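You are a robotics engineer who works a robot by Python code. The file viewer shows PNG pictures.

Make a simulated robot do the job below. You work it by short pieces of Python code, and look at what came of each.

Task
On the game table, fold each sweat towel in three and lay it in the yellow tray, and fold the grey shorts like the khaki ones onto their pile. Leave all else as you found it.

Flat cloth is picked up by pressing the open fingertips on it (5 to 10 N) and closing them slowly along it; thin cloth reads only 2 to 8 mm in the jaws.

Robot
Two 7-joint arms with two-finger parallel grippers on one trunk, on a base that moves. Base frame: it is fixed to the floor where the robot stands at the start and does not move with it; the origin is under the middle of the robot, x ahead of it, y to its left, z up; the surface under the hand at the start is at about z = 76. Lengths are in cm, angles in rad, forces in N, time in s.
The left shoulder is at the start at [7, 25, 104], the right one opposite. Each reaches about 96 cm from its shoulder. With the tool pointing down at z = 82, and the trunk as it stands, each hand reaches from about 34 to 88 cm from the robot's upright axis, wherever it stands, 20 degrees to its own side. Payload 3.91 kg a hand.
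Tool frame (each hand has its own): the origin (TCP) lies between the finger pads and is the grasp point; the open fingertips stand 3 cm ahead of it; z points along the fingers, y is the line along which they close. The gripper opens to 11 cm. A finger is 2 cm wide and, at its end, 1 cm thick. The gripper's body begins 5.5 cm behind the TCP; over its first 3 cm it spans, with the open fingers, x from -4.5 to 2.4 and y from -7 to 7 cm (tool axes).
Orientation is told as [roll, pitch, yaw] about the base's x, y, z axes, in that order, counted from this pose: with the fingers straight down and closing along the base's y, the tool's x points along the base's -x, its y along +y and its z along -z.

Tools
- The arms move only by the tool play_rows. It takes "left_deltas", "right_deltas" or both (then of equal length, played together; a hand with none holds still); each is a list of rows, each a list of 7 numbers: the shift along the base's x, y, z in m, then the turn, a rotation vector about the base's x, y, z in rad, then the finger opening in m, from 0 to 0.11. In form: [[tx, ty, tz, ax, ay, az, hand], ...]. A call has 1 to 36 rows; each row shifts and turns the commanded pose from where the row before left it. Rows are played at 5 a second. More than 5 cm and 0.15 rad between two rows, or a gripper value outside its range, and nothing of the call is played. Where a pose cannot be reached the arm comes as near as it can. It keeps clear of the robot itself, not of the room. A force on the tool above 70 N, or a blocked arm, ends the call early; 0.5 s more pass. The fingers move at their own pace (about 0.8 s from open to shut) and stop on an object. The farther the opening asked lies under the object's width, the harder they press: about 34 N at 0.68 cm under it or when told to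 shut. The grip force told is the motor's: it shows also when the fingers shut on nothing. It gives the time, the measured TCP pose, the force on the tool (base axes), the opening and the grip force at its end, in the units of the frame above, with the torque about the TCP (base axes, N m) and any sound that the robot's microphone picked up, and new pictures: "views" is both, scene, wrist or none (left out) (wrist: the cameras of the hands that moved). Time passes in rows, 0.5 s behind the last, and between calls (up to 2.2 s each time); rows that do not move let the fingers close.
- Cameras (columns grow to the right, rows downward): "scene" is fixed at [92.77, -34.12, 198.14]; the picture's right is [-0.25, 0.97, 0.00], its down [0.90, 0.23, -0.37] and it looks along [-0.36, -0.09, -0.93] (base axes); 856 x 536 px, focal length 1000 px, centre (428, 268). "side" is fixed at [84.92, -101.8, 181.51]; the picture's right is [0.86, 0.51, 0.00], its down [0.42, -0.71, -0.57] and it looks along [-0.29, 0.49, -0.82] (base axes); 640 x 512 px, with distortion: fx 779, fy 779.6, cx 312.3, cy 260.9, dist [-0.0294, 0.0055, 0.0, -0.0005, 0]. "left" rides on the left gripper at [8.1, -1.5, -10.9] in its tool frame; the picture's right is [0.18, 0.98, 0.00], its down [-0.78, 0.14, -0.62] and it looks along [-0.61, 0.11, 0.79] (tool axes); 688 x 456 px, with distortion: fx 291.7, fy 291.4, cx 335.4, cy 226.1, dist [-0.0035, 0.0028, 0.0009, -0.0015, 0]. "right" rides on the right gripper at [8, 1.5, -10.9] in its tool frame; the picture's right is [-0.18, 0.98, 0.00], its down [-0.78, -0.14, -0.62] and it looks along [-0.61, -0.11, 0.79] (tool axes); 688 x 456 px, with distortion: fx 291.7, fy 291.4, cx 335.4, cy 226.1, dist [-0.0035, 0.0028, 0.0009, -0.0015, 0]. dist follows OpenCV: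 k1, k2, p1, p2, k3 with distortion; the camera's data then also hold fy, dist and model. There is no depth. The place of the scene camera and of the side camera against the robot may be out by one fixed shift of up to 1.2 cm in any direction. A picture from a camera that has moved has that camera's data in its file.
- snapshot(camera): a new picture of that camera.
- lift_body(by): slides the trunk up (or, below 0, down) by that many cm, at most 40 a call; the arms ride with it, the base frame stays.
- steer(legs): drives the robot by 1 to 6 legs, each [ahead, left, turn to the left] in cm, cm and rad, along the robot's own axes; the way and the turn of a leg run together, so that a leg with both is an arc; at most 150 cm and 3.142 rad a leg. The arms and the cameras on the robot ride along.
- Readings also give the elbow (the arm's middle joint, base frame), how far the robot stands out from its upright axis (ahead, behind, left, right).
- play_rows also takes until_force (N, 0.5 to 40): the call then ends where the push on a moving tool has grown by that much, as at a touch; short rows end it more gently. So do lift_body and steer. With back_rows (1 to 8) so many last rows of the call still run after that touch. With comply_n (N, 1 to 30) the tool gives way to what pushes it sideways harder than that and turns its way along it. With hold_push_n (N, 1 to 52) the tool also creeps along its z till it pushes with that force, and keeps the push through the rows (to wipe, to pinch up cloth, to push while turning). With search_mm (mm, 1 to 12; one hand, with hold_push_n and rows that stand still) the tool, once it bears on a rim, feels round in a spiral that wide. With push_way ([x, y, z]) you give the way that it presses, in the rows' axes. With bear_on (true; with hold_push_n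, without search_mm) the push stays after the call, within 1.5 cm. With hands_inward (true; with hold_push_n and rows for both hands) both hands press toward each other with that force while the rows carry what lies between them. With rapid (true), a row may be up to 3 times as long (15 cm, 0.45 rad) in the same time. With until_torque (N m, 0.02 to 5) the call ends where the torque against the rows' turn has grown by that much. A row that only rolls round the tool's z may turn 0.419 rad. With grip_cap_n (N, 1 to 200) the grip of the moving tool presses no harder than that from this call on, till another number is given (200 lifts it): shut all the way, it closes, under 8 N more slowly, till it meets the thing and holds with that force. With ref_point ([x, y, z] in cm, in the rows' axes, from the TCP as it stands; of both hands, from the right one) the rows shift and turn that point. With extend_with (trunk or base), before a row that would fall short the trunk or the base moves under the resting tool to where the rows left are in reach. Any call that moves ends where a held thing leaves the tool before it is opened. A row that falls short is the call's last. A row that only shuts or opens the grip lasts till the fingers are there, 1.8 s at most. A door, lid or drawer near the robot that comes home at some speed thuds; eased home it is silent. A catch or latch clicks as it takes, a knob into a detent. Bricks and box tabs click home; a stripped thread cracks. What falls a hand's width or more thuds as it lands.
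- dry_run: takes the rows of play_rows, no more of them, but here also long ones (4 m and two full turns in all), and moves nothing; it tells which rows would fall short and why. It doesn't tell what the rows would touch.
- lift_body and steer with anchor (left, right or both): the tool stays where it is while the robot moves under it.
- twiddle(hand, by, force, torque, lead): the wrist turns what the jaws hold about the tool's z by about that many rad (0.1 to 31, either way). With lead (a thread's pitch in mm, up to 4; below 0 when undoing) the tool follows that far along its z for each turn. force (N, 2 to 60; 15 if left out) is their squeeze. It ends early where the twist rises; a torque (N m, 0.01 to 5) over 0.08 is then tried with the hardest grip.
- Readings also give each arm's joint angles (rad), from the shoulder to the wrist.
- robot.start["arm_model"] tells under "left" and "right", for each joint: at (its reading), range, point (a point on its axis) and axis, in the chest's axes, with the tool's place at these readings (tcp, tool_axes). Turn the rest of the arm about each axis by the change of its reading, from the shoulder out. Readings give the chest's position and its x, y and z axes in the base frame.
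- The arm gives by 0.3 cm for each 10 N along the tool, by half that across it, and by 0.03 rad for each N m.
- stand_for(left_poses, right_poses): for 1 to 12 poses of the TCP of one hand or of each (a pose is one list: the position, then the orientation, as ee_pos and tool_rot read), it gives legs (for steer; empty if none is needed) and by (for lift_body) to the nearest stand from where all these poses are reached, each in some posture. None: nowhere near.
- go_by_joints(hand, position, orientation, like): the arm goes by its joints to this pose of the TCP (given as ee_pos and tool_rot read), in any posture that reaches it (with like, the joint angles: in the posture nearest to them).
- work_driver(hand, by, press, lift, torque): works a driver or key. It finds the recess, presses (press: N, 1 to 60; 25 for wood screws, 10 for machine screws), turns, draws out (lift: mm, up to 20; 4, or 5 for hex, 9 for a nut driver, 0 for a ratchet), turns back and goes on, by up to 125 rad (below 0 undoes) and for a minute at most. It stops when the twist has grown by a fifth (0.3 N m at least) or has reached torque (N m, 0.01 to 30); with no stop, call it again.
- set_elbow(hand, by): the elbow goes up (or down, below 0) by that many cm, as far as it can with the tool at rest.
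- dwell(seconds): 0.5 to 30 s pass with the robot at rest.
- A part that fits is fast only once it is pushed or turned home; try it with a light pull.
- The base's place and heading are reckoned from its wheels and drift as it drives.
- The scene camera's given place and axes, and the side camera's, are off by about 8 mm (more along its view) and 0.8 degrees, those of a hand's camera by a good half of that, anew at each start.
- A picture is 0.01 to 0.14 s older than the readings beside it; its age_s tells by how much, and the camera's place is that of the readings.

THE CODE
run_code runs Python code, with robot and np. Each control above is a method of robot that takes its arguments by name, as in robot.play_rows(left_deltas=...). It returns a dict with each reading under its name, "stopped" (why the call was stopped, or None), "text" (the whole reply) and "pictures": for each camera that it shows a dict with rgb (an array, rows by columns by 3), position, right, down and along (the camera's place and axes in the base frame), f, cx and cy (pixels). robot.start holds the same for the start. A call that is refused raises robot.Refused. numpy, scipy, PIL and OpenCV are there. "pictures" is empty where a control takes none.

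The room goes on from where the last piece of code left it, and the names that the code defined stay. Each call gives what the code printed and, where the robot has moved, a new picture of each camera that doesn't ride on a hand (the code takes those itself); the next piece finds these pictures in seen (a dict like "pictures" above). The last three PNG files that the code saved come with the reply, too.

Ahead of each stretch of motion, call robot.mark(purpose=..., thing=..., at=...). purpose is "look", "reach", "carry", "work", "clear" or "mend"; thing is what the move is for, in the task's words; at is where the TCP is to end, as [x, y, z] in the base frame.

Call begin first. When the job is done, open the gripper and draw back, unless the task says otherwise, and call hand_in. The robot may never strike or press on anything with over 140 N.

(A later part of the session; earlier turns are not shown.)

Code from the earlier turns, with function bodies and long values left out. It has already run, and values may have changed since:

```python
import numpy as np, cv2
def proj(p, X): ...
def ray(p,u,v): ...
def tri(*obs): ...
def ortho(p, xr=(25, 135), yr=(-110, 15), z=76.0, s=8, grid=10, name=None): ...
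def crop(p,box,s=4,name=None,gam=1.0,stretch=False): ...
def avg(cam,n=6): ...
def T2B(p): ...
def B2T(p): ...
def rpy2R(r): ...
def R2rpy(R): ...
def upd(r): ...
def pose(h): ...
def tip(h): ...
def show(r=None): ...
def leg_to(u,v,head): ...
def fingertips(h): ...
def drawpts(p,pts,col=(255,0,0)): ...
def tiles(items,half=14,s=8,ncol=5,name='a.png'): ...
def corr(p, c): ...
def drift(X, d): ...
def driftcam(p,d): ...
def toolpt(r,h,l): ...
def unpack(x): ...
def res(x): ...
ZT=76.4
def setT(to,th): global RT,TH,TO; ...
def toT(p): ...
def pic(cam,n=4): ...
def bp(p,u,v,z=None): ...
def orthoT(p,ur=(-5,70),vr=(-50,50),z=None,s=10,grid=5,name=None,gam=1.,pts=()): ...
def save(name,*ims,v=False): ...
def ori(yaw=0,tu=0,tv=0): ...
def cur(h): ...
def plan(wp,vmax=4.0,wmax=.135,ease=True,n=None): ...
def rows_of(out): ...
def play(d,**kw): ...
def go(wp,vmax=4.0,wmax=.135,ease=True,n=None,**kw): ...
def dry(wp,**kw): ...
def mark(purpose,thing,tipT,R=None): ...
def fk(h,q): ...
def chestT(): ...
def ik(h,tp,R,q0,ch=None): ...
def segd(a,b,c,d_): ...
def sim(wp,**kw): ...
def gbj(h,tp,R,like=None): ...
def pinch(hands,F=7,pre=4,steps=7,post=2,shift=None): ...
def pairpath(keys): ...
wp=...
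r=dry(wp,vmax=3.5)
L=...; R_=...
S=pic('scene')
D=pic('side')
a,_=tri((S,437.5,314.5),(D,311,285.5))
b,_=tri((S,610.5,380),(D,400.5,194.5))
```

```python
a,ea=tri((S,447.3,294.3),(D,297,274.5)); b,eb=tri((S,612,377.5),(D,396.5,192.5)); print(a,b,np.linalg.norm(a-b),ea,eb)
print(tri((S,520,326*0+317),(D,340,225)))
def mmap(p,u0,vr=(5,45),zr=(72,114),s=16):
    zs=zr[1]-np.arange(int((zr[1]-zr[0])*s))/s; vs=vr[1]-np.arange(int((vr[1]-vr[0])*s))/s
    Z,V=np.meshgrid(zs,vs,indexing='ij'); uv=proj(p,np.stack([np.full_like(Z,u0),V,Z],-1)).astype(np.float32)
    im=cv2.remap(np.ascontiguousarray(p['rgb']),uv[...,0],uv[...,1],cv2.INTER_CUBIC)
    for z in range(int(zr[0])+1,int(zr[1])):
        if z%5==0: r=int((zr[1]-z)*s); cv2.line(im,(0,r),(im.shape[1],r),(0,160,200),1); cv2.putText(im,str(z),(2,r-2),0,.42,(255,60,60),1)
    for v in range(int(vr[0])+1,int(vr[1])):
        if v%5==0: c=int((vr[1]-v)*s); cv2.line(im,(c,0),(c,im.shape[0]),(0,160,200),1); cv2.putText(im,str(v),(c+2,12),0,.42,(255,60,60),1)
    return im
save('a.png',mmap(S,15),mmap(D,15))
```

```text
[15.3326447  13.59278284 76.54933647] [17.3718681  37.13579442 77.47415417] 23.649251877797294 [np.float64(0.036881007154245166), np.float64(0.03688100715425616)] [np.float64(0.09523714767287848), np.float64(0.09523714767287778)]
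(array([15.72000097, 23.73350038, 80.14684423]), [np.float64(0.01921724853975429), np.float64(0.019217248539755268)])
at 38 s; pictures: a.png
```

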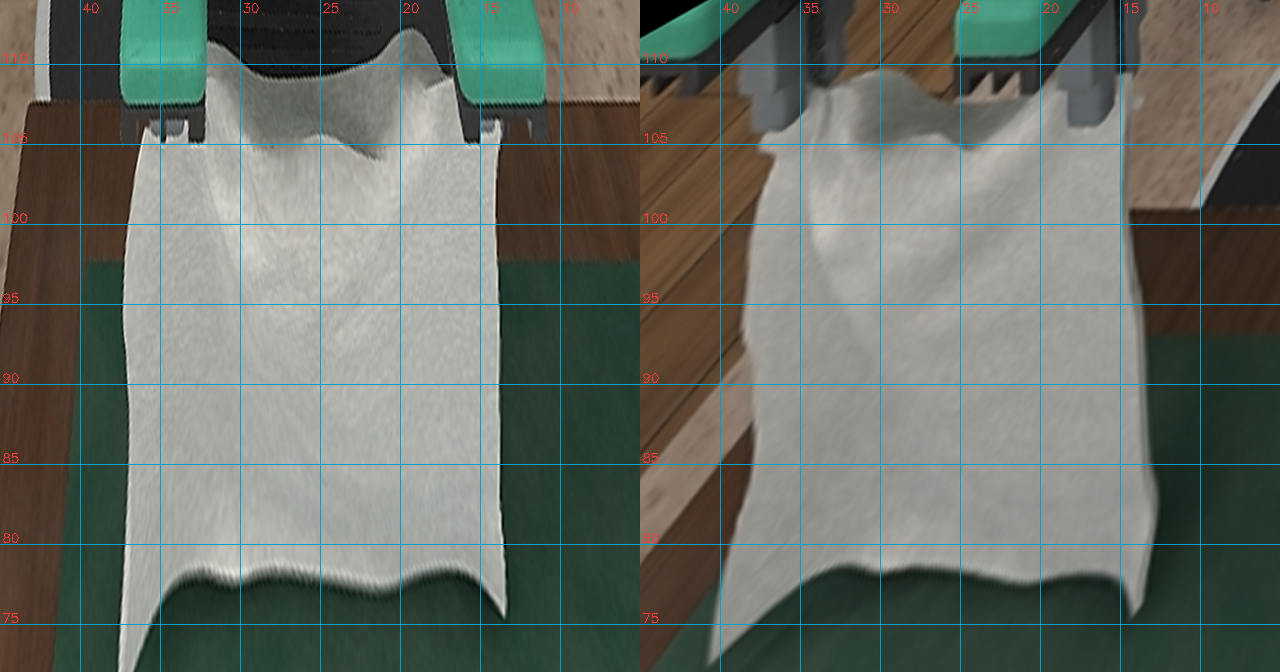

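```python
wp=pairpath([(19,25,105.8,-90,20,-90,-90,0,0),(27.5,25,98,-90,20.4,-90,-90,0,0),(37.5,25,87.5,-90,20.4,-90,-90,0,0)])
r=dry(wp,vmax=2.5)
if 'short' not in r['text']:
    mark('work','white sweat towel',[37.5,25,87.5]); go(wp,vmax=2.5)
    S=pic('scene'); D=pic('side'); L=pic('left'); R_=pic('right'); save('a.png',L,R_,v=True)
    save('b.png',orthoT(S,(5,48),(5,45),s=14),orthoT(L,(5,48),(5,45),s=14))
```

```text
14 every row is in reach
rows 14
t 42.6 stopped: None
  left tip(T) [37.52 35.21 87.46] rpyT [  0.1  -0.2 -90. ] w 0.59 grip 4.1 F(T) [-0.   0.1 -0.1] q [ 1.72  0.32 -1.67  1.22  1.72 -1.57 -0.7 ] elb [ 11.  62. 109.]
  right tip(T) [37.55 14.78 87.47] rpyT [  0.1   0.3 -89.9] w 0.4 grip 34.1 F(T) [-0.7 -0.3  0.2] q [ 1.84  0.39 -1.87  1.28  1.86 -1.46  2.43] elb [ 12. -12. 113.]
["left joints allow a turn about the tool's z of: [2.269, -3.665]", "right joints allow a turn about the tool's z of: [0.524, -5.411]"]
at 43 s; pictures: scene, side, a.png, b.png
```

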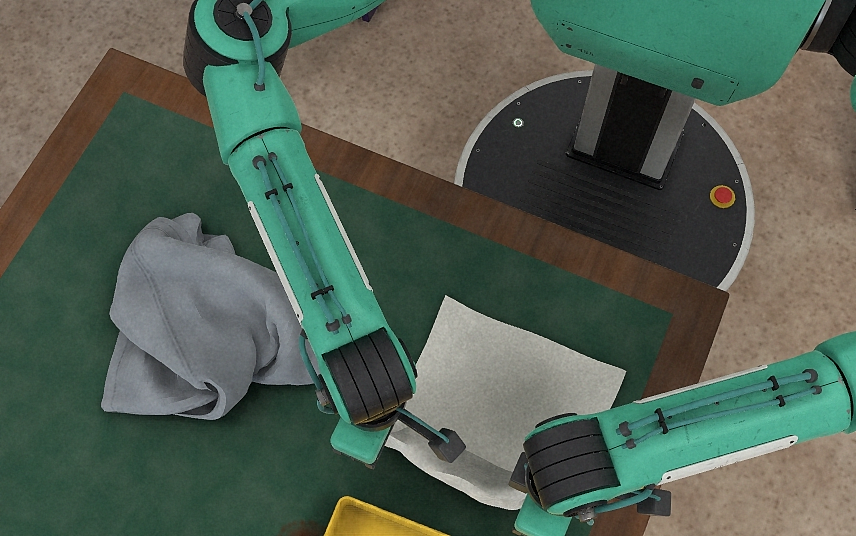

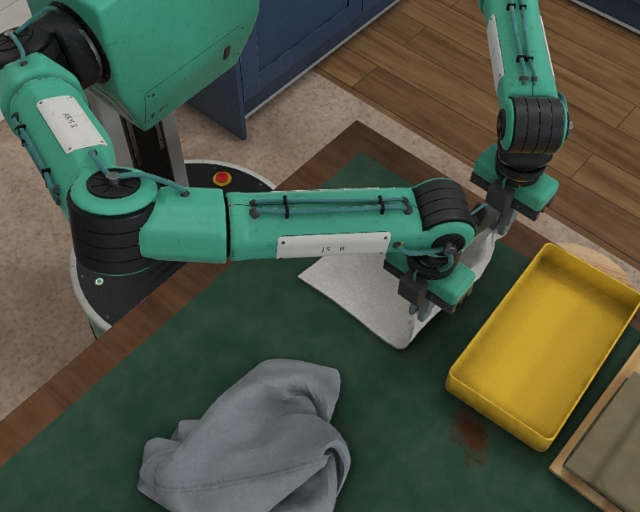

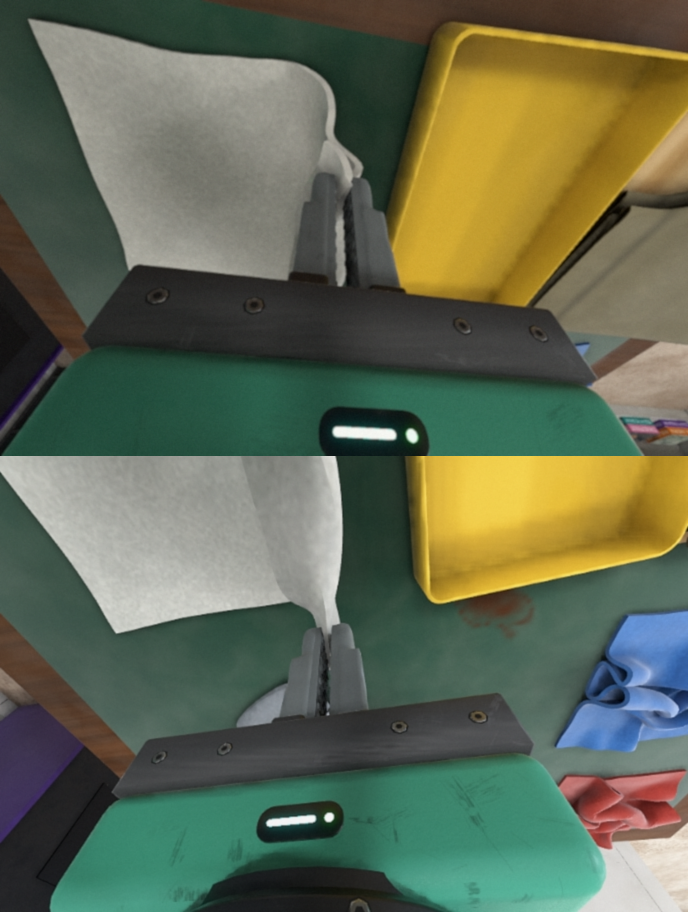

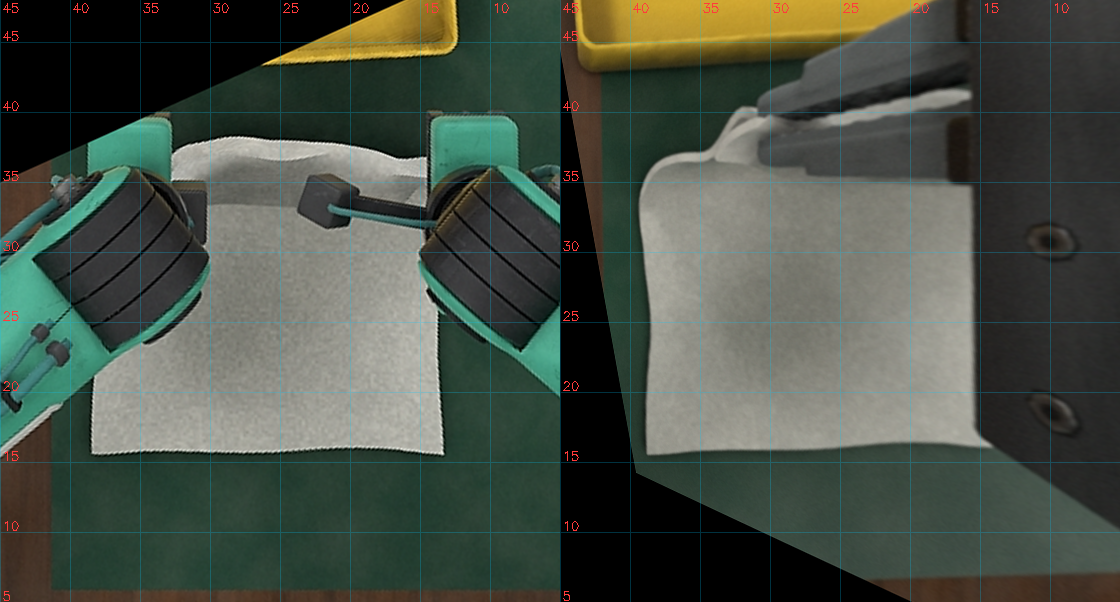

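```python
wp=pairpath([(35.8,25.1,84.3,-90,20.6,-90,-90,0,0),(33,25.2,80.5,-90,20.8,-90,-90,0,0),(31.2,25.2,77.7,-90,20.8,-90,-90,0,0)])
mark('work','white sweat towel',[31.2,25.2,77.7]); go(wp,vmax=1.8)
L=pic('left'); R_=pic('right'); save('a.png',L,R_,v=True)
```

```text
rows 8
t 44.9 stopped: None
  left tip(T) [31.19 35.59 77.77] rpyT [  0.2  -0.2 -90. ] w 0.63 grip 3.7 F(T) [ 0.5 -0.   1.2] q [ 1.61  0.43 -1.73  1.5   1.61 -1.42 -0.53] elb [ 10.  66. 105.]
  right tip(T) [31.17 14.81 77.78] rpyT [  0.1   0.3 -90. ] w 0.4 grip 34.2 F(T) [ 0.5 -0.4  1.9] q [ 1.75  0.47 -1.94  1.55  1.74 -1.29  2.62] elb [ 11. -15. 110.]
["left joints allow a turn about the tool's z of: [2.443, -3.491]", "right joints allow a turn about the tool's z of: [0.349, -5.585]"]
at 45 s; pictures: scene, side, a.png
```

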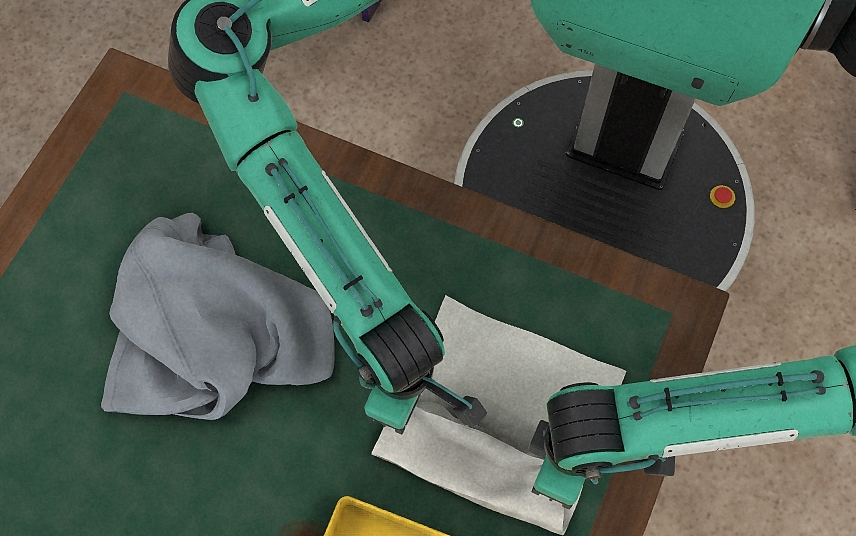

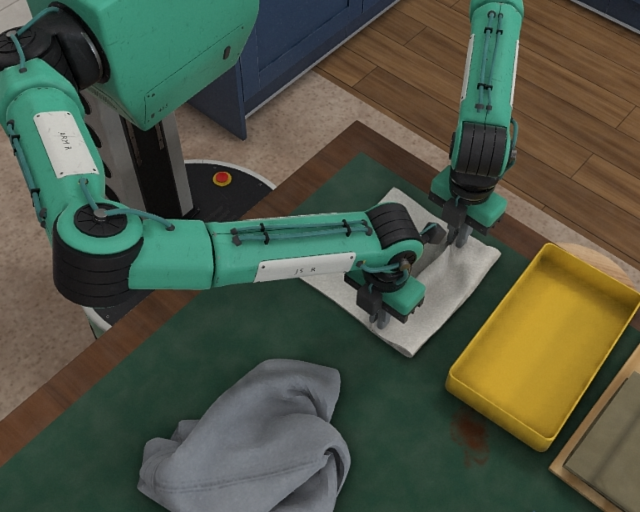

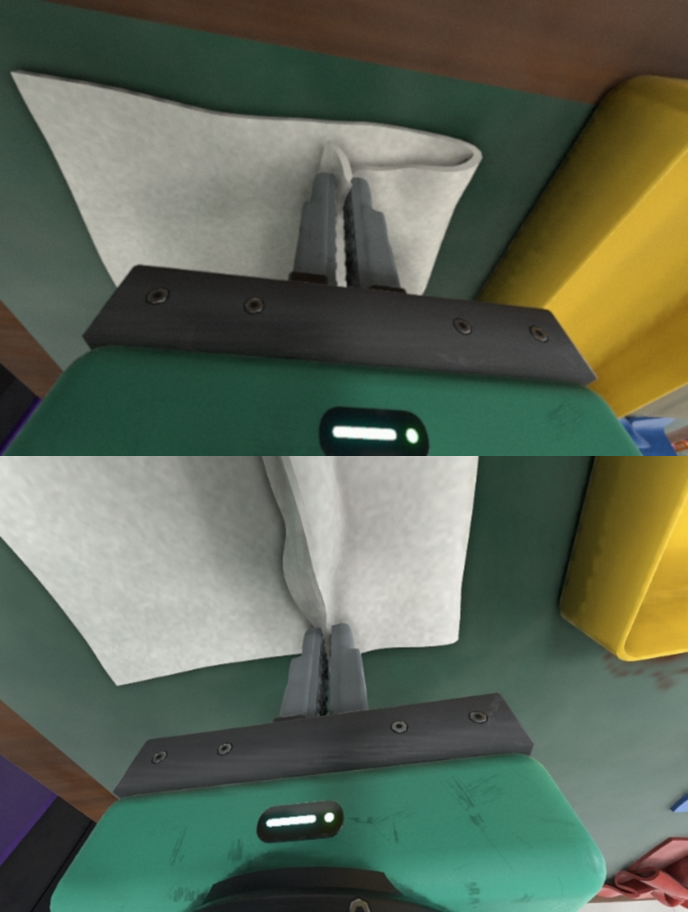

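```python
S=pic('scene'); print([bp(S,*uv,z=ZT+.8).round(1) for uv in[(372,454),(470,500),(563,533)]])
mark('clear','white sweat towel',[24,25,84])
wp={'left':[([30.5,35.6,77.8],ori(-90),2.0),([29.7,35.6,78.0],ori(-90),4.5),([29,35.7,81.5],ori(-90),4.5),([23,36,84],ori(-90),4.3)],
    'right':[([30.5,14.8,77.8],ori(-90),2.0),([29.7,14.8,78.0],ori(-90),4.5),([29,14.9,81.5],ori(-90),4.5),([23,15,84],ori(-90),4.3)]}
o1=plan({h:w[:2] for h,w in wp.items()},n=4,ease=False); play(rows_of(o1)); go({h:w[2:] for h,w in wp.items()},vmax=3)
S=pic('scene'); D=pic('side'); L=pic('left'); R_=pic('right'); save('a.png',L,R_,v=True)
save('b.png',orthoT(S,(8,46),(5,45),s=14,z=ZT+.5),orthoT(D,(8,46),(5,45),s=14,z=ZT+.5))
```

```text
[array([38.5, 13.8, 77.2]), array([38.7, 26.9, 77.2]), array([37.7, 38.5, 77.2])]
rows 5
t 47.5 stopped: None
  left tip(T) [23.02 36.09 84.  ] rpyT [  0.4  -0.1 -90.4] w 4.22 grip 0.1 F(T) [-0.1 -0.1 -0.1] q [ 1.72  0.54 -1.7   1.8   1.67 -1.48 -0.35] elb [  8.  70. 109.]
  right tip(T) [23.01 14.92 84.07] rpyT [  0.2  -0.2 -90.1] w 4.52 grip 0.1 F(T) [-0.1 -0.2  0.5] q [ 1.89  0.56 -1.91  1.83  1.78 -1.34  2.8 ] elb [  8. -18. 114.]
["left joints allow a turn about the tool's z of: [2.618, -3.316]", "right joints allow a turn about the tool's z of: [0.175, -5.76]"]
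at 47 s; pictures: scene, side, a.png, b.png
```

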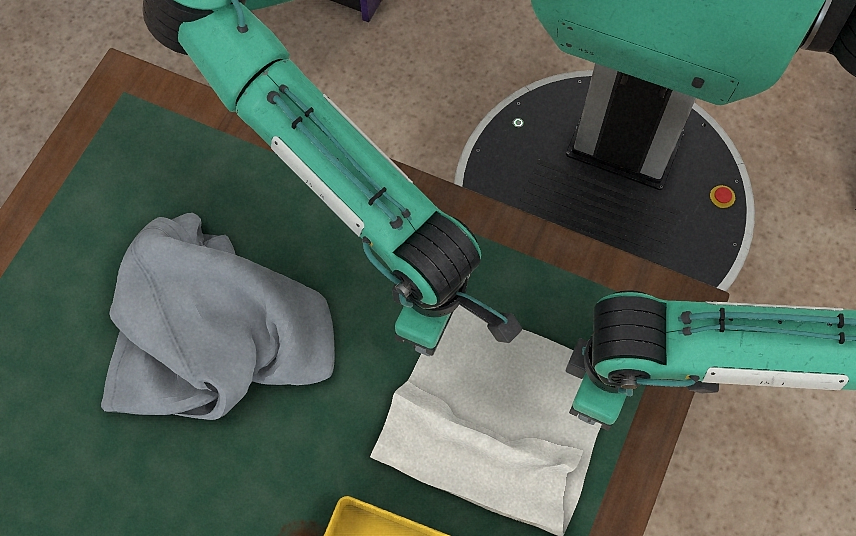

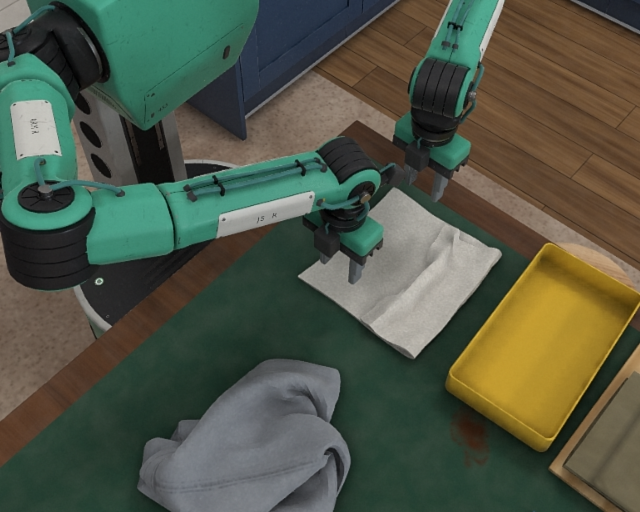

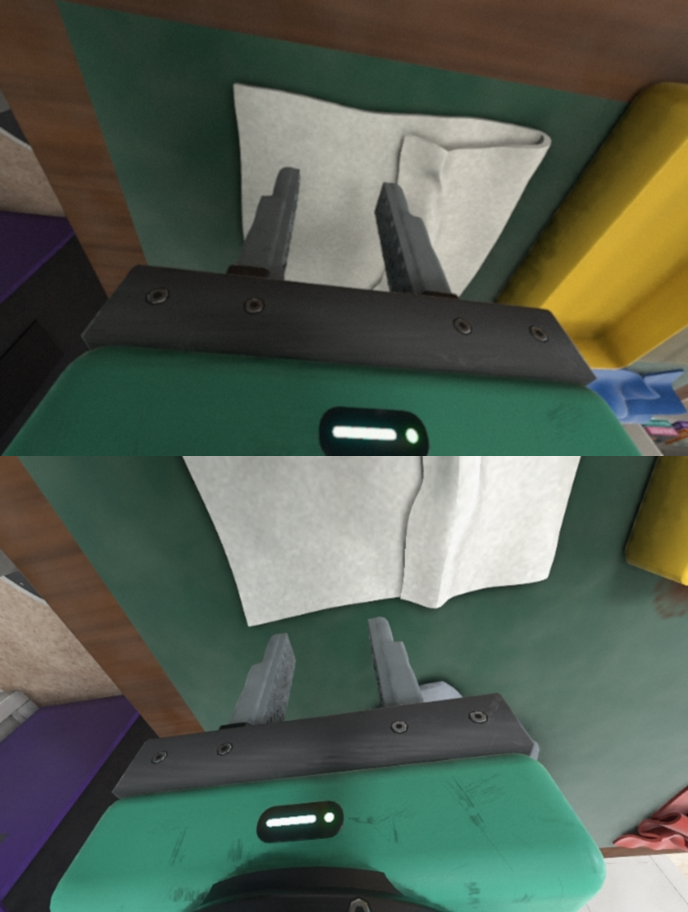

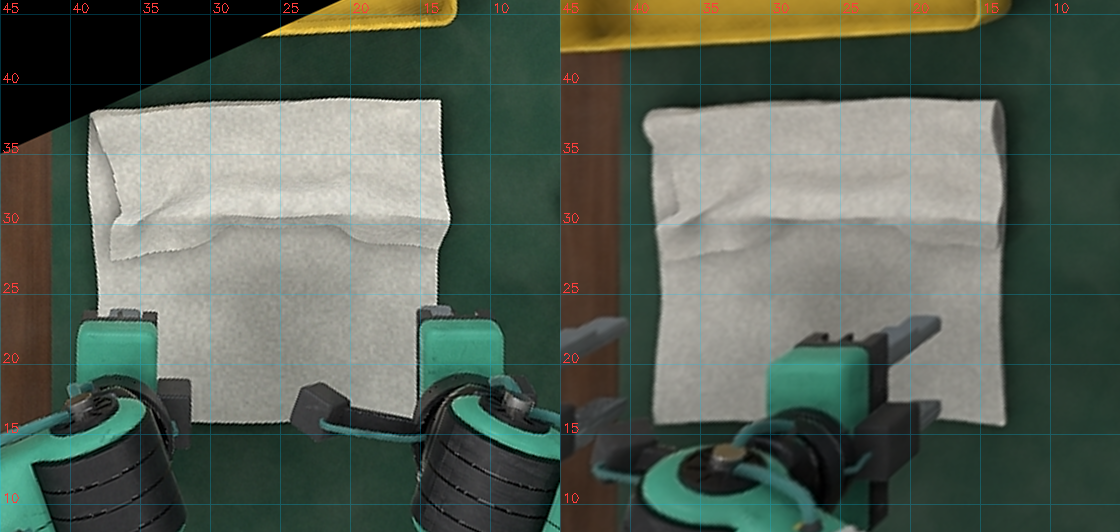

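```python
S=pic('scene',8); D=pic('side',8); R_=pic('right',8); L=pic('left',8)
crop(S,(360,360,610,536),5,'a.png',gam=1.6); crop(D,(350,210,510,365),6,'b.png',gam=1.3)
save('c.png',crop(R_,(360,0,580,170),3,gam=2.),crop(L,(340,110,560,300),3,gam=1.2))
```

```text
at 47 s; pictures: a.png, b.png, c.png
```

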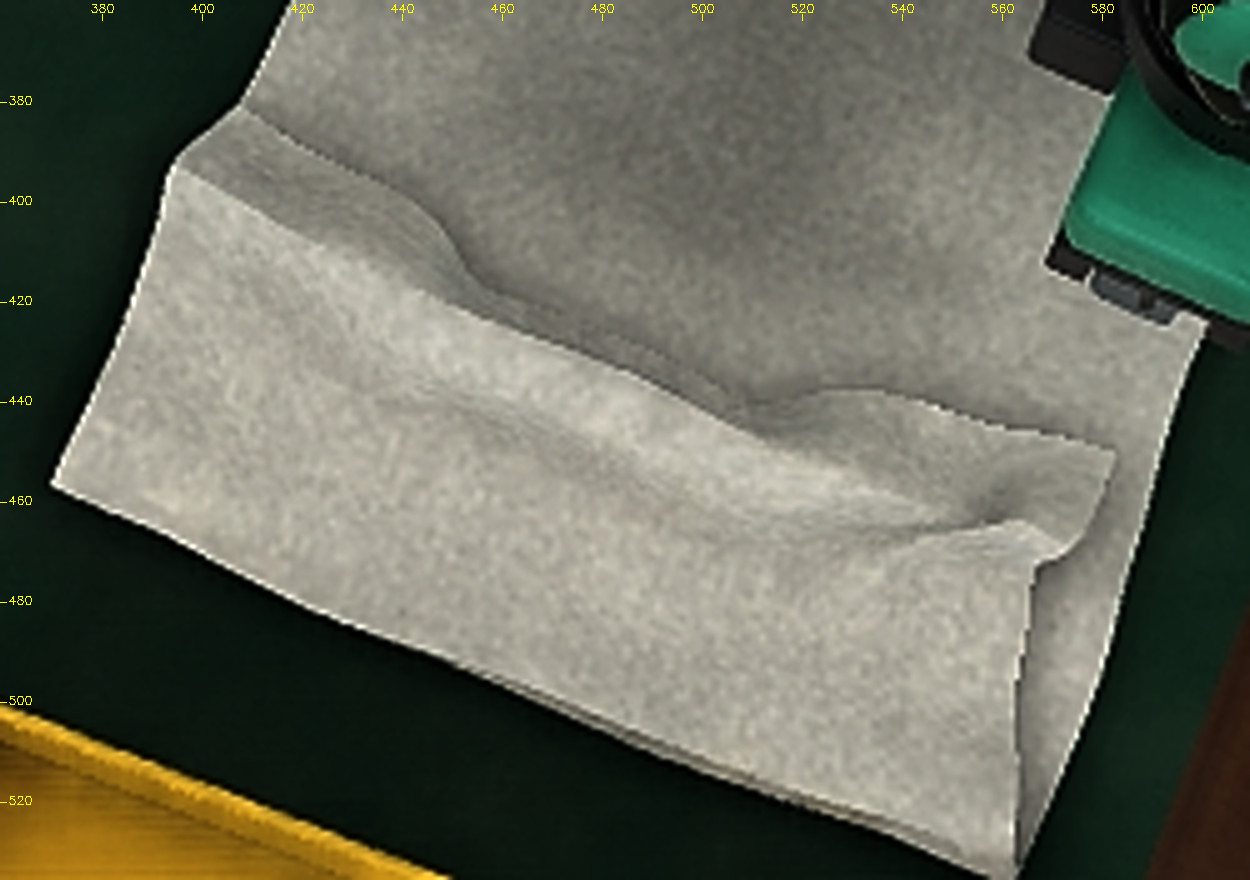

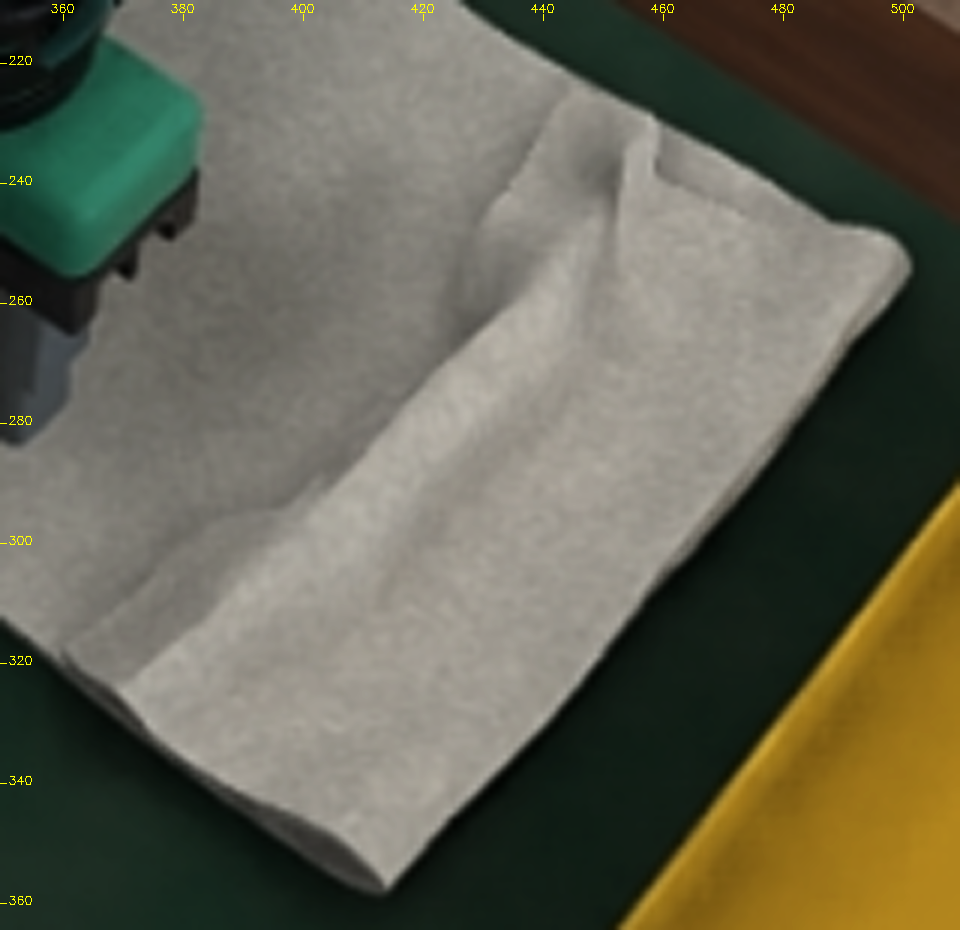

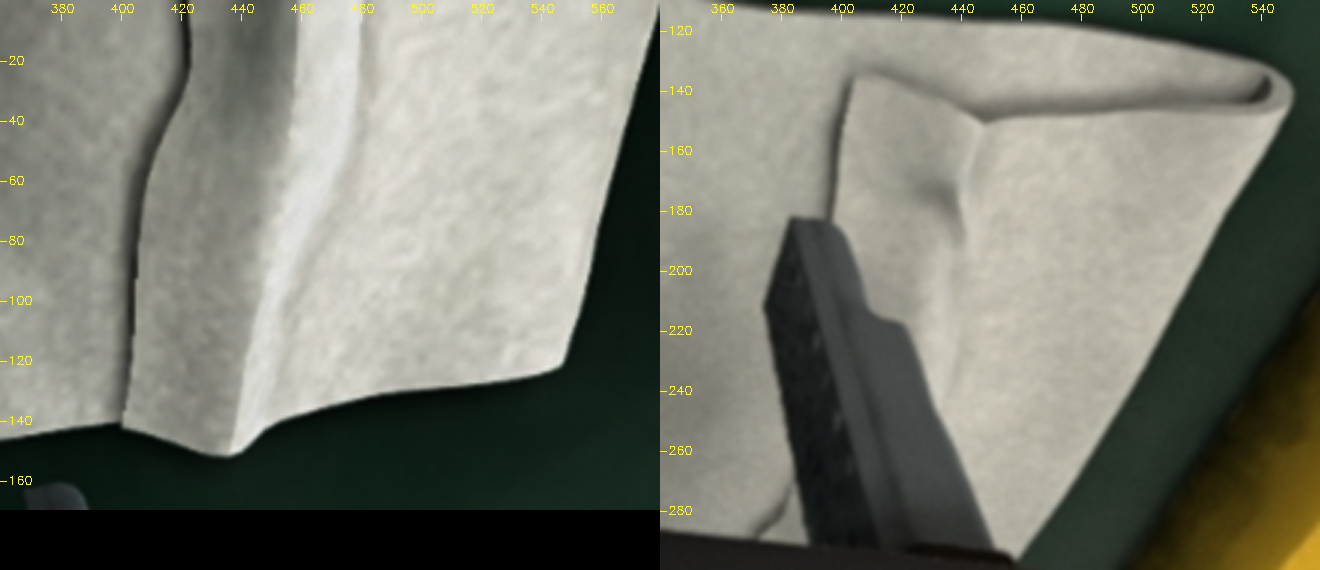

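```python
wp={'left':[([33,36.2,82.5],ori(-90),3.8),([37.0,36.3,80],ori(-90),3.8),([37.2,36.3,77.3],ori(-90),3.8)],
    'right':[([33.5,15.3,82.5],ori(-90),3.8),([37.6,15.4,80],ori(-90),3.8),([37.8,15.4,77.3],ori(-90),3.8)]}
mark('reach','white sweat towel',[37.5,25.8,77]); go(wp,vmax=3)
L=pic('left'); R_=pic('right'); save('a.png',crop(L,(230,80,470,280),3,gam=.9),crop(R_,(230,80,470,280),3,gam=1.1))
```

```text
rows 8
t 49.5 stopped: None
  left tip(T) [37.16 36.22 77.25] rpyT [ -0.4   0.  -89.9] w 3.93 grip 0.1 F(T) [0.  0.  0.1] q [ 1.59  0.34 -1.72  1.24  1.63 -1.44 -0.7 ] elb [ 12.  63. 104.]
  right tip(T) [37.81 15.41 77.32] rpyT [ -0.3   0.3 -90.1] w 3.8 grip 0.0 F(T) [-0.  -0.3  0. ] q [ 1.7   0.36 -1.92  1.26  1.79 -1.32  2.44] elb [ 13. -11. 108.]
["left joints allow a turn about the tool's z of: [2.269, -3.665]", "right joints allow a turn about the tool's z of: [0.524, -5.411]"]
at 50 s; pictures: scene, side, a.png
```

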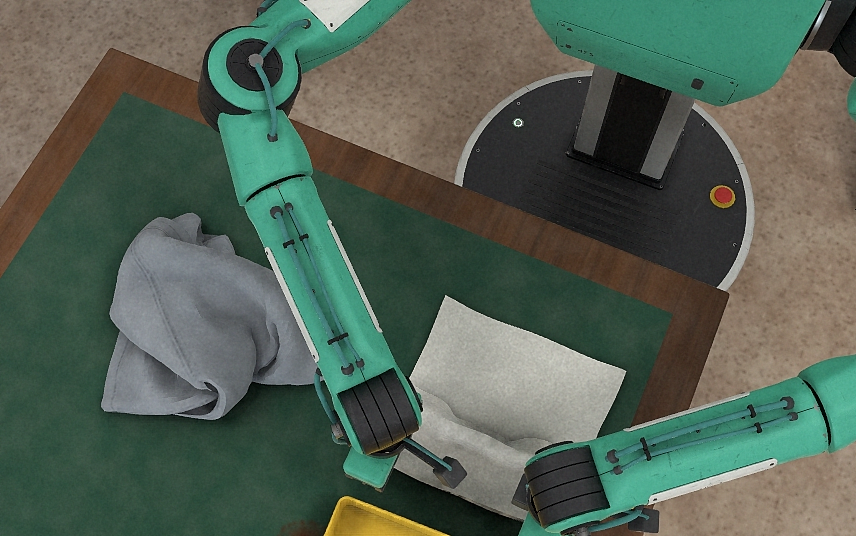

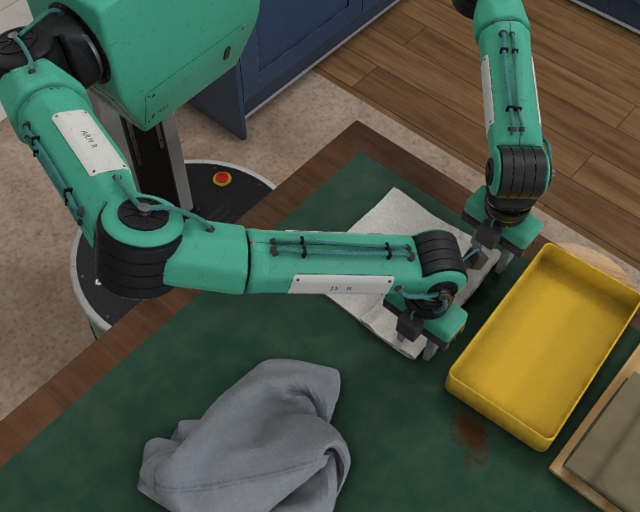

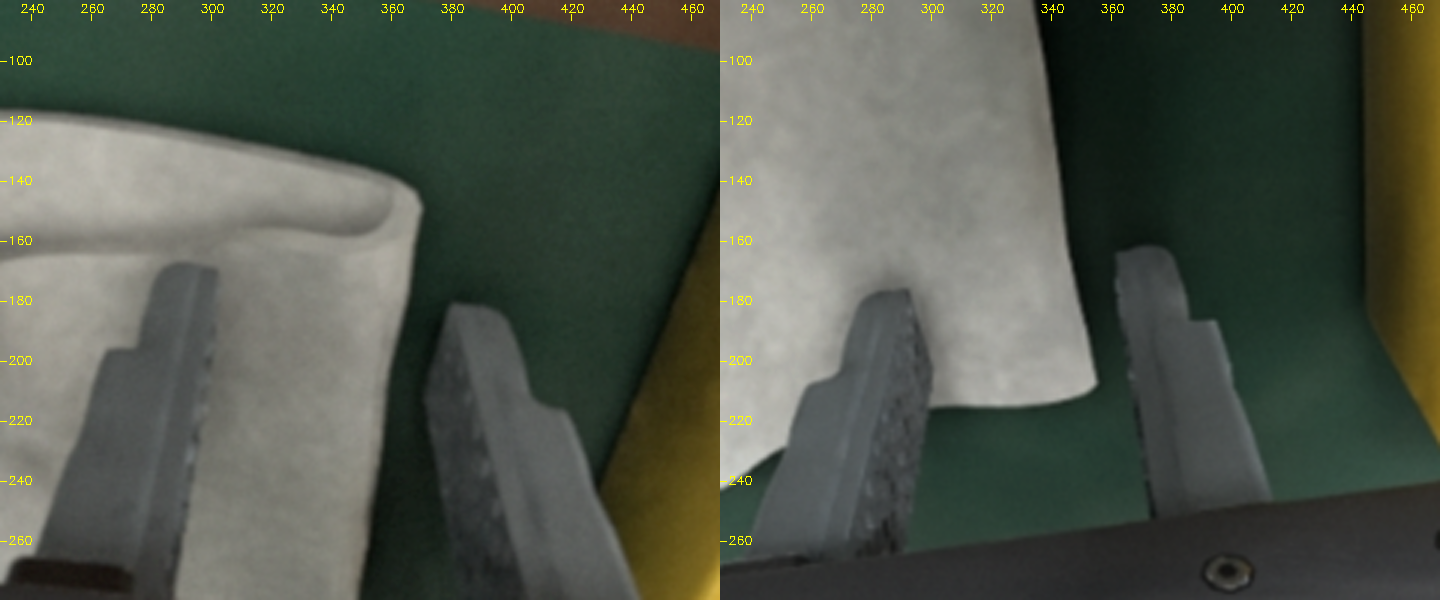

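```python
pinch(['left','right'],F=5,pre=5,steps=9,post=1,shift={'left':[-1.4,0,0],'right':[-1.4,0,0]})
L=pic('left'); R_=pic('right'); save('a.png',crop(L,(230,80,470,280),3,gam=.9),crop(R_,(230,80,470,280),3,gam=1.1))
```

```text
t 52.8 stopped: None
  left tip(T) [35.85 36.1  76.82] rpyT [ -0.1   0.1 -90.2] w 0.43 grip 33.8 F(T) [ 2.5 -2.9  4.1] q [ 1.58  0.37 -1.72  1.3   1.61 -1.44 -0.66] elb [ 11.  64. 104.]
  right tip(T) [36.48 15.49 76.79] rpyT [  0.    0.2 -89.8] w 0.89 grip 32.8 F(T) [2.  1.5 4.5] q [ 1.7   0.38 -1.92  1.32  1.77 -1.31  2.48] elb [ 13. -12. 108.]
[]
at 53 s; pictures: scene, side, a.png
```

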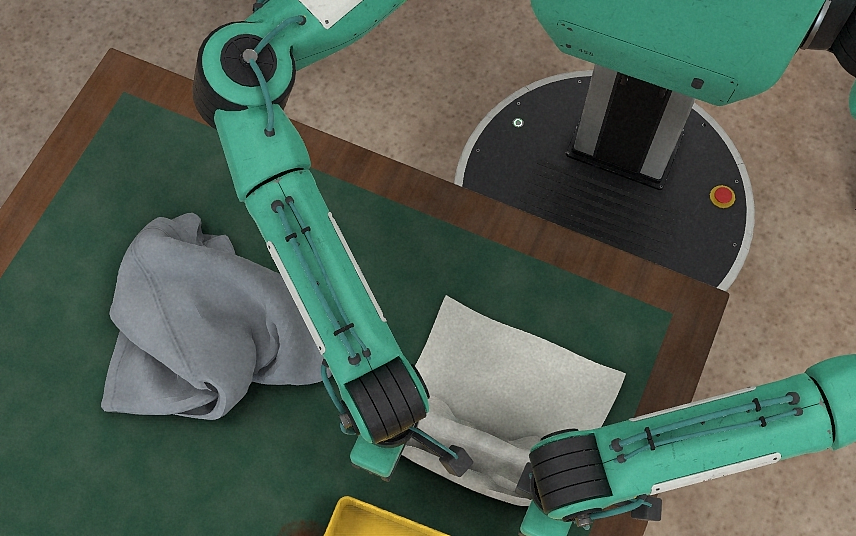

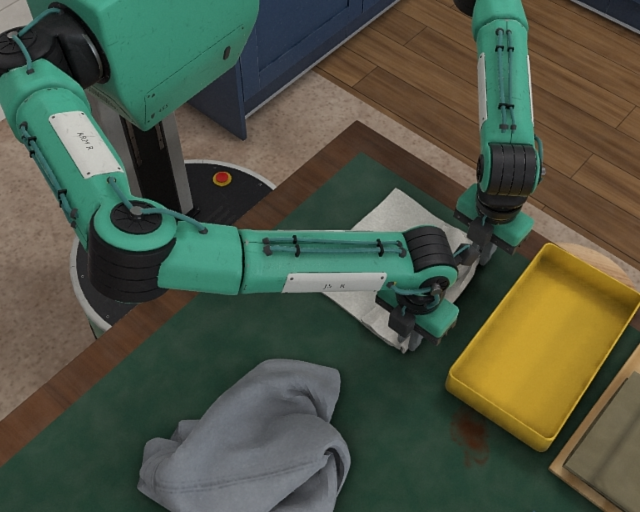

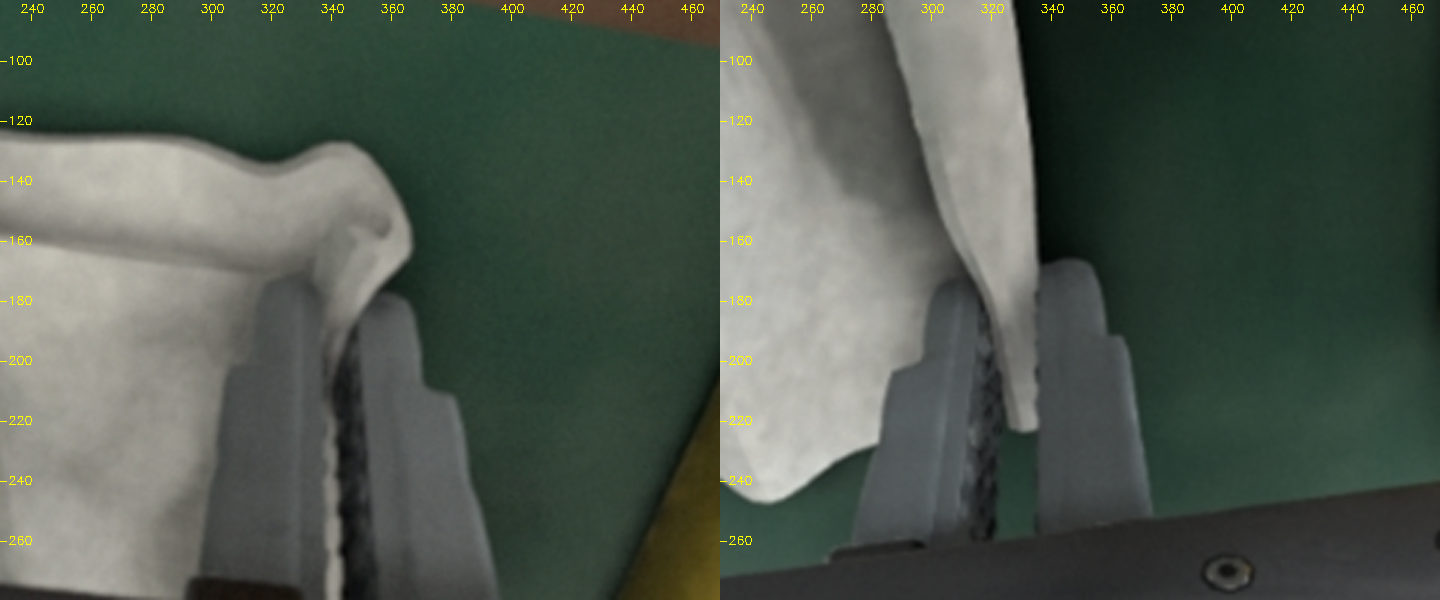

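```python
wp={'left':[([34.8,36.0,80.5],ori(-90,0),0),([30.8,36.0,85],ori(-90,0),0),([26.8,36.0,86.6],ori(-90,3),0),([25.4,36.0,84.4],ori(-90,8),0)],
    'right':[([35.4,15.6,80.5],ori(-90,0),0),([31.2,15.6,85.3],ori(-90,0),0),([27.0,15.6,87],ori(-90,3),0),([25.4,15.6,84.6],ori(-90,8),0)]}
r=dry(wp,vmax=2)
if 'short' not in r['text']:
    mark('work','white sweat towel',[18.5,25.8,78]); go(wp,vmax=2)
    L=pic('left'); R_=pic('right'); save('a.png',crop(L,(130,0,470,280),2,gam=.9),crop(R_,(130,0,470,280),2,gam=1.1))
```

```text
11 every row is in reach
rows 11
t 55.6 stopped: None
  left tip(T) [25.28 36.12 84.13] rpyT [  7.8  -0.  -89.7] w 0.4 grip 34.2 F(T) [ 0.3 -0.3 -0.2] q [ 1.71  0.55 -1.69  1.82  1.54 -1.45 -0.31] elb [  8.  70. 109.]
  right tip(T) [25.31 15.52 84.34] rpyT [  7.7  -0.2 -90.2] w 0.86 grip 31.4 F(T) [-0.5  0.2  0.2] q [ 1.9   0.55 -1.92  1.85  1.66 -1.29  2.85] elb [  8. -18. 115.]
["left joints allow a turn about the tool's z of: [2.618, -3.316]", "right joints allow a turn about the tool's z of: [0.175, -5.76]"]
at 56 s; pictures: scene, side, a.png
```

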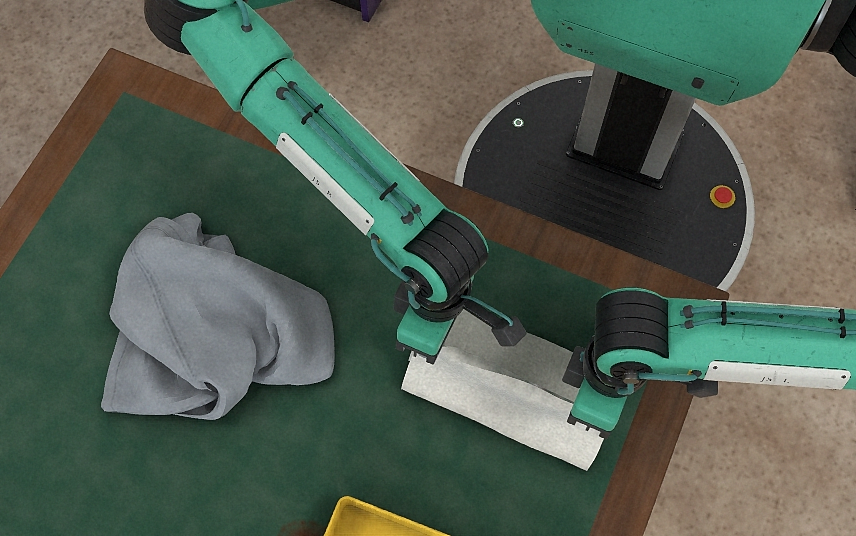

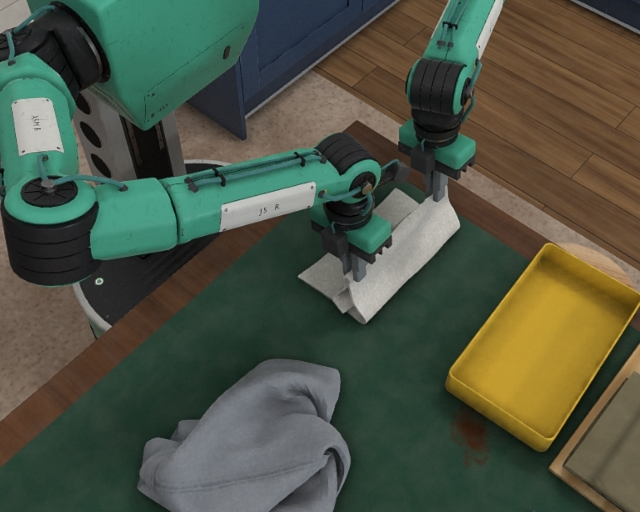

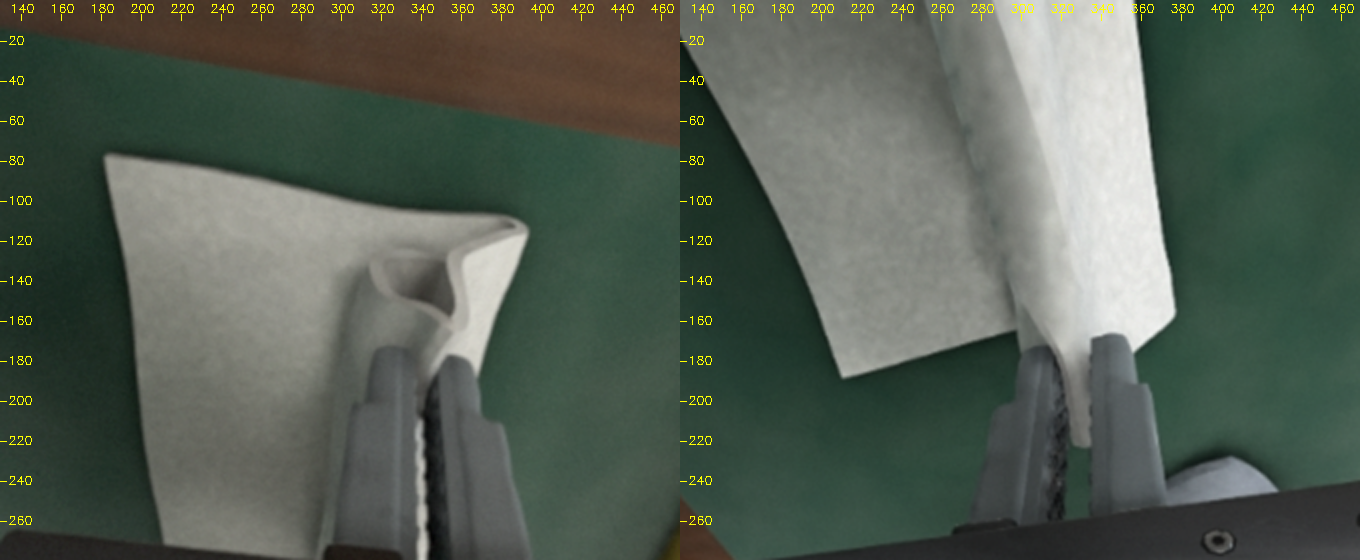

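```python
wp={'left':[([21.7,36.0,81],ori(-90,22),0),([18.3,36.0,78.6],ori(-90,36),0)],
    'right':[([21.7,15.6,81.2],ori(-88,22),0),([18.2,15.6,78.7],ori(-86,36),0)]}
r=dry(wp,vmax=2)
if 'short' not in r['text']:
    go(wp,vmax=2)
    L=pic('left'); R_=pic('right'); save('a.png',crop(L,(200,40,560,300),2,gam=.9),crop(R_,(200,40,560,300),2,gam=1.1))
```

```text
7 every row is in reach
rows 7
t 58.3 stopped: None
  left tip(T) [18.3 36.  78.6] rpyT [ 35.8   0.  -90.2] w 0.4 grip 34.4 F(T) [ 0.2  0.2 -0.3] q [ 1.64  0.59 -1.88  2.29  0.8  -1.44  0.23] elb [  7.  72. 106.]
  right tip(T) [18.23 15.66 78.71] rpyT [ 35.8  -2.1 -86.3] w 0.89 grip 32.4 F(T) [ 0.3  0.9 -0.7] q [ 1.13  0.64 -1.35  2.32  0.63 -1.76  3.  ] elb [  5. -21.  90.]
["left joints allow a turn about the tool's z of: [3.84, -4.363]", "right joints allow a turn about the tool's z of: [0.524, -6.283]"]
at 58 s; pictures: scene, side, a.png
```

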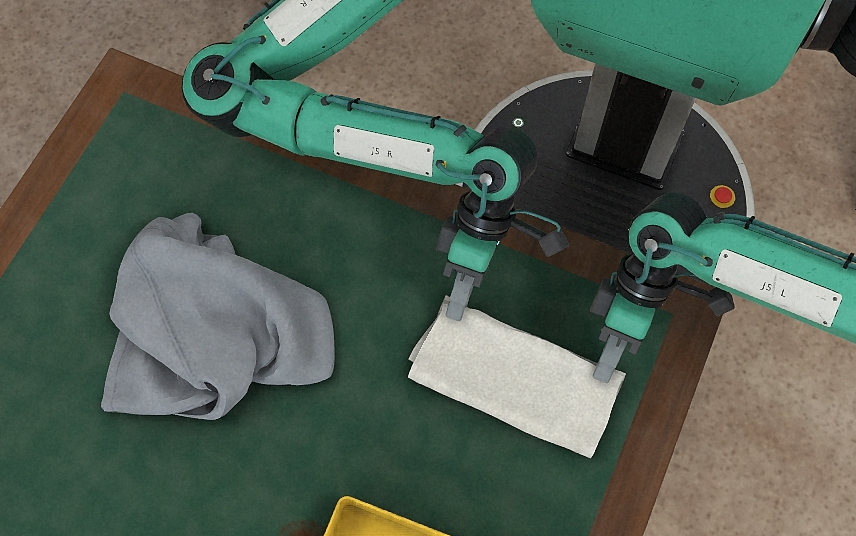

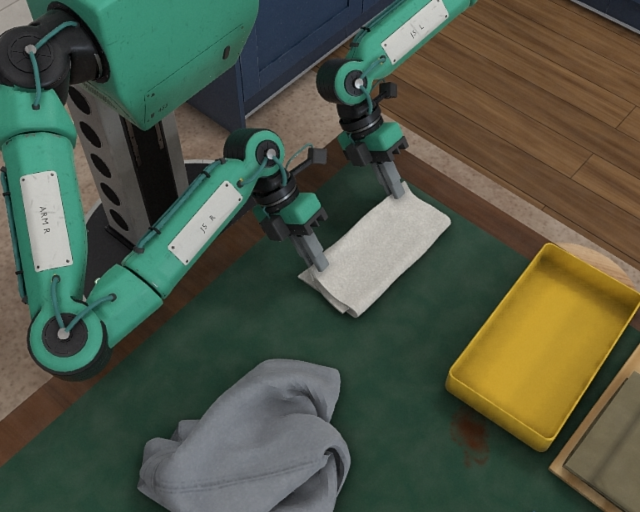

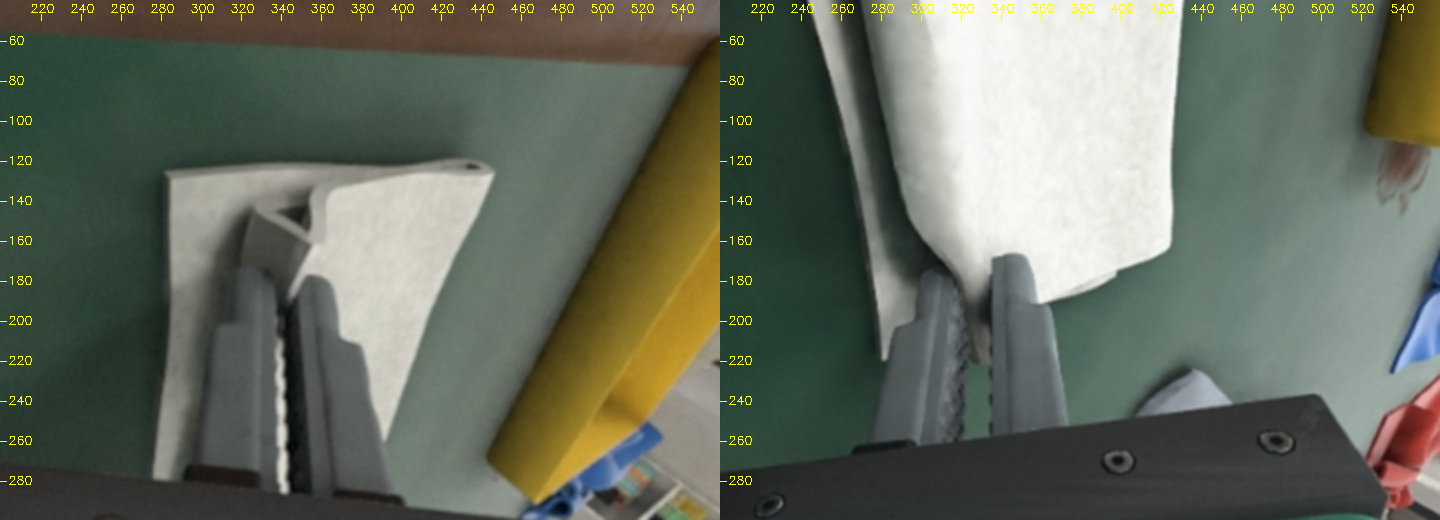

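```python
mark('clear','white sweat towel',[23,25.8,83.5])
wp={'left':[([17.9,36.0,78.8],ori(-90,36),1.8),([17.2,36.0,79.3],ori(-90,35),3.0)],
    'right':[([17.8,15.6,78.9],ori(-86,36),1.8),([17.1,15.6,79.4],ori(-85,35),3.0)]}
play(rows_of(plan(wp,n=3,ease=False)))
wp={'left':[([15.8,36.0,81.6],ori(-90,28),3.4),([19,36.0,84],ori(-90,12),3.8),([24,36.0,83],ori(-90,0),4.2)],
    'right':[([15.7,15.6,81.7],ori(-84,28),3.4),([19,15.6,84],ori(-86,12),3.8),([24,15.6,83],ori(-90,0),4.2)]}
r=dry(wp,vmax=3); go(wp,vmax=3)
S=pic('scene'); D=pic('side'); L=pic('left'); R_=pic('right'); save('a.png',crop(L,(200,40,560,300),2,gam=.9),crop(R_,(200,0,560,260),2,gam=1.4))
save('b.png',orthoT(S,(8,36),(5,45),s=14,z=ZT+1),orthoT(D,(8,36),(5,45),s=14,z=ZT+1))
```

```text
7 every row is in reach
rows 7
t 61.3 stopped: None
  left tip(T) [23.95 36.04 82.95] rpyT [  0.1   0.  -89.9] w 4.12 grip 0.0 F(T) [-0.5 -0.3 -0.1] q [ 1.68  0.53 -1.68  1.77  1.65 -1.5  -0.36] elb [  8.  70. 108.]
  right tip(T) [23.96 15.63 82.98] rpyT [ -0.2   0.1 -90. ] w 4.09 grip 0.0 F(T) [-0.3 -0.4  0.4] q [ 1.36  0.54 -1.26  1.79  1.43 -1.8   2.8 ] elb [ 10. -18.  97.]
["left joints allow a turn about the tool's z of: [2.618, -3.316]", "right joints allow a turn about the tool's z of: [0.175, -5.76]"]
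at 61 s; pictures: scene, side, a.png, b.png
```

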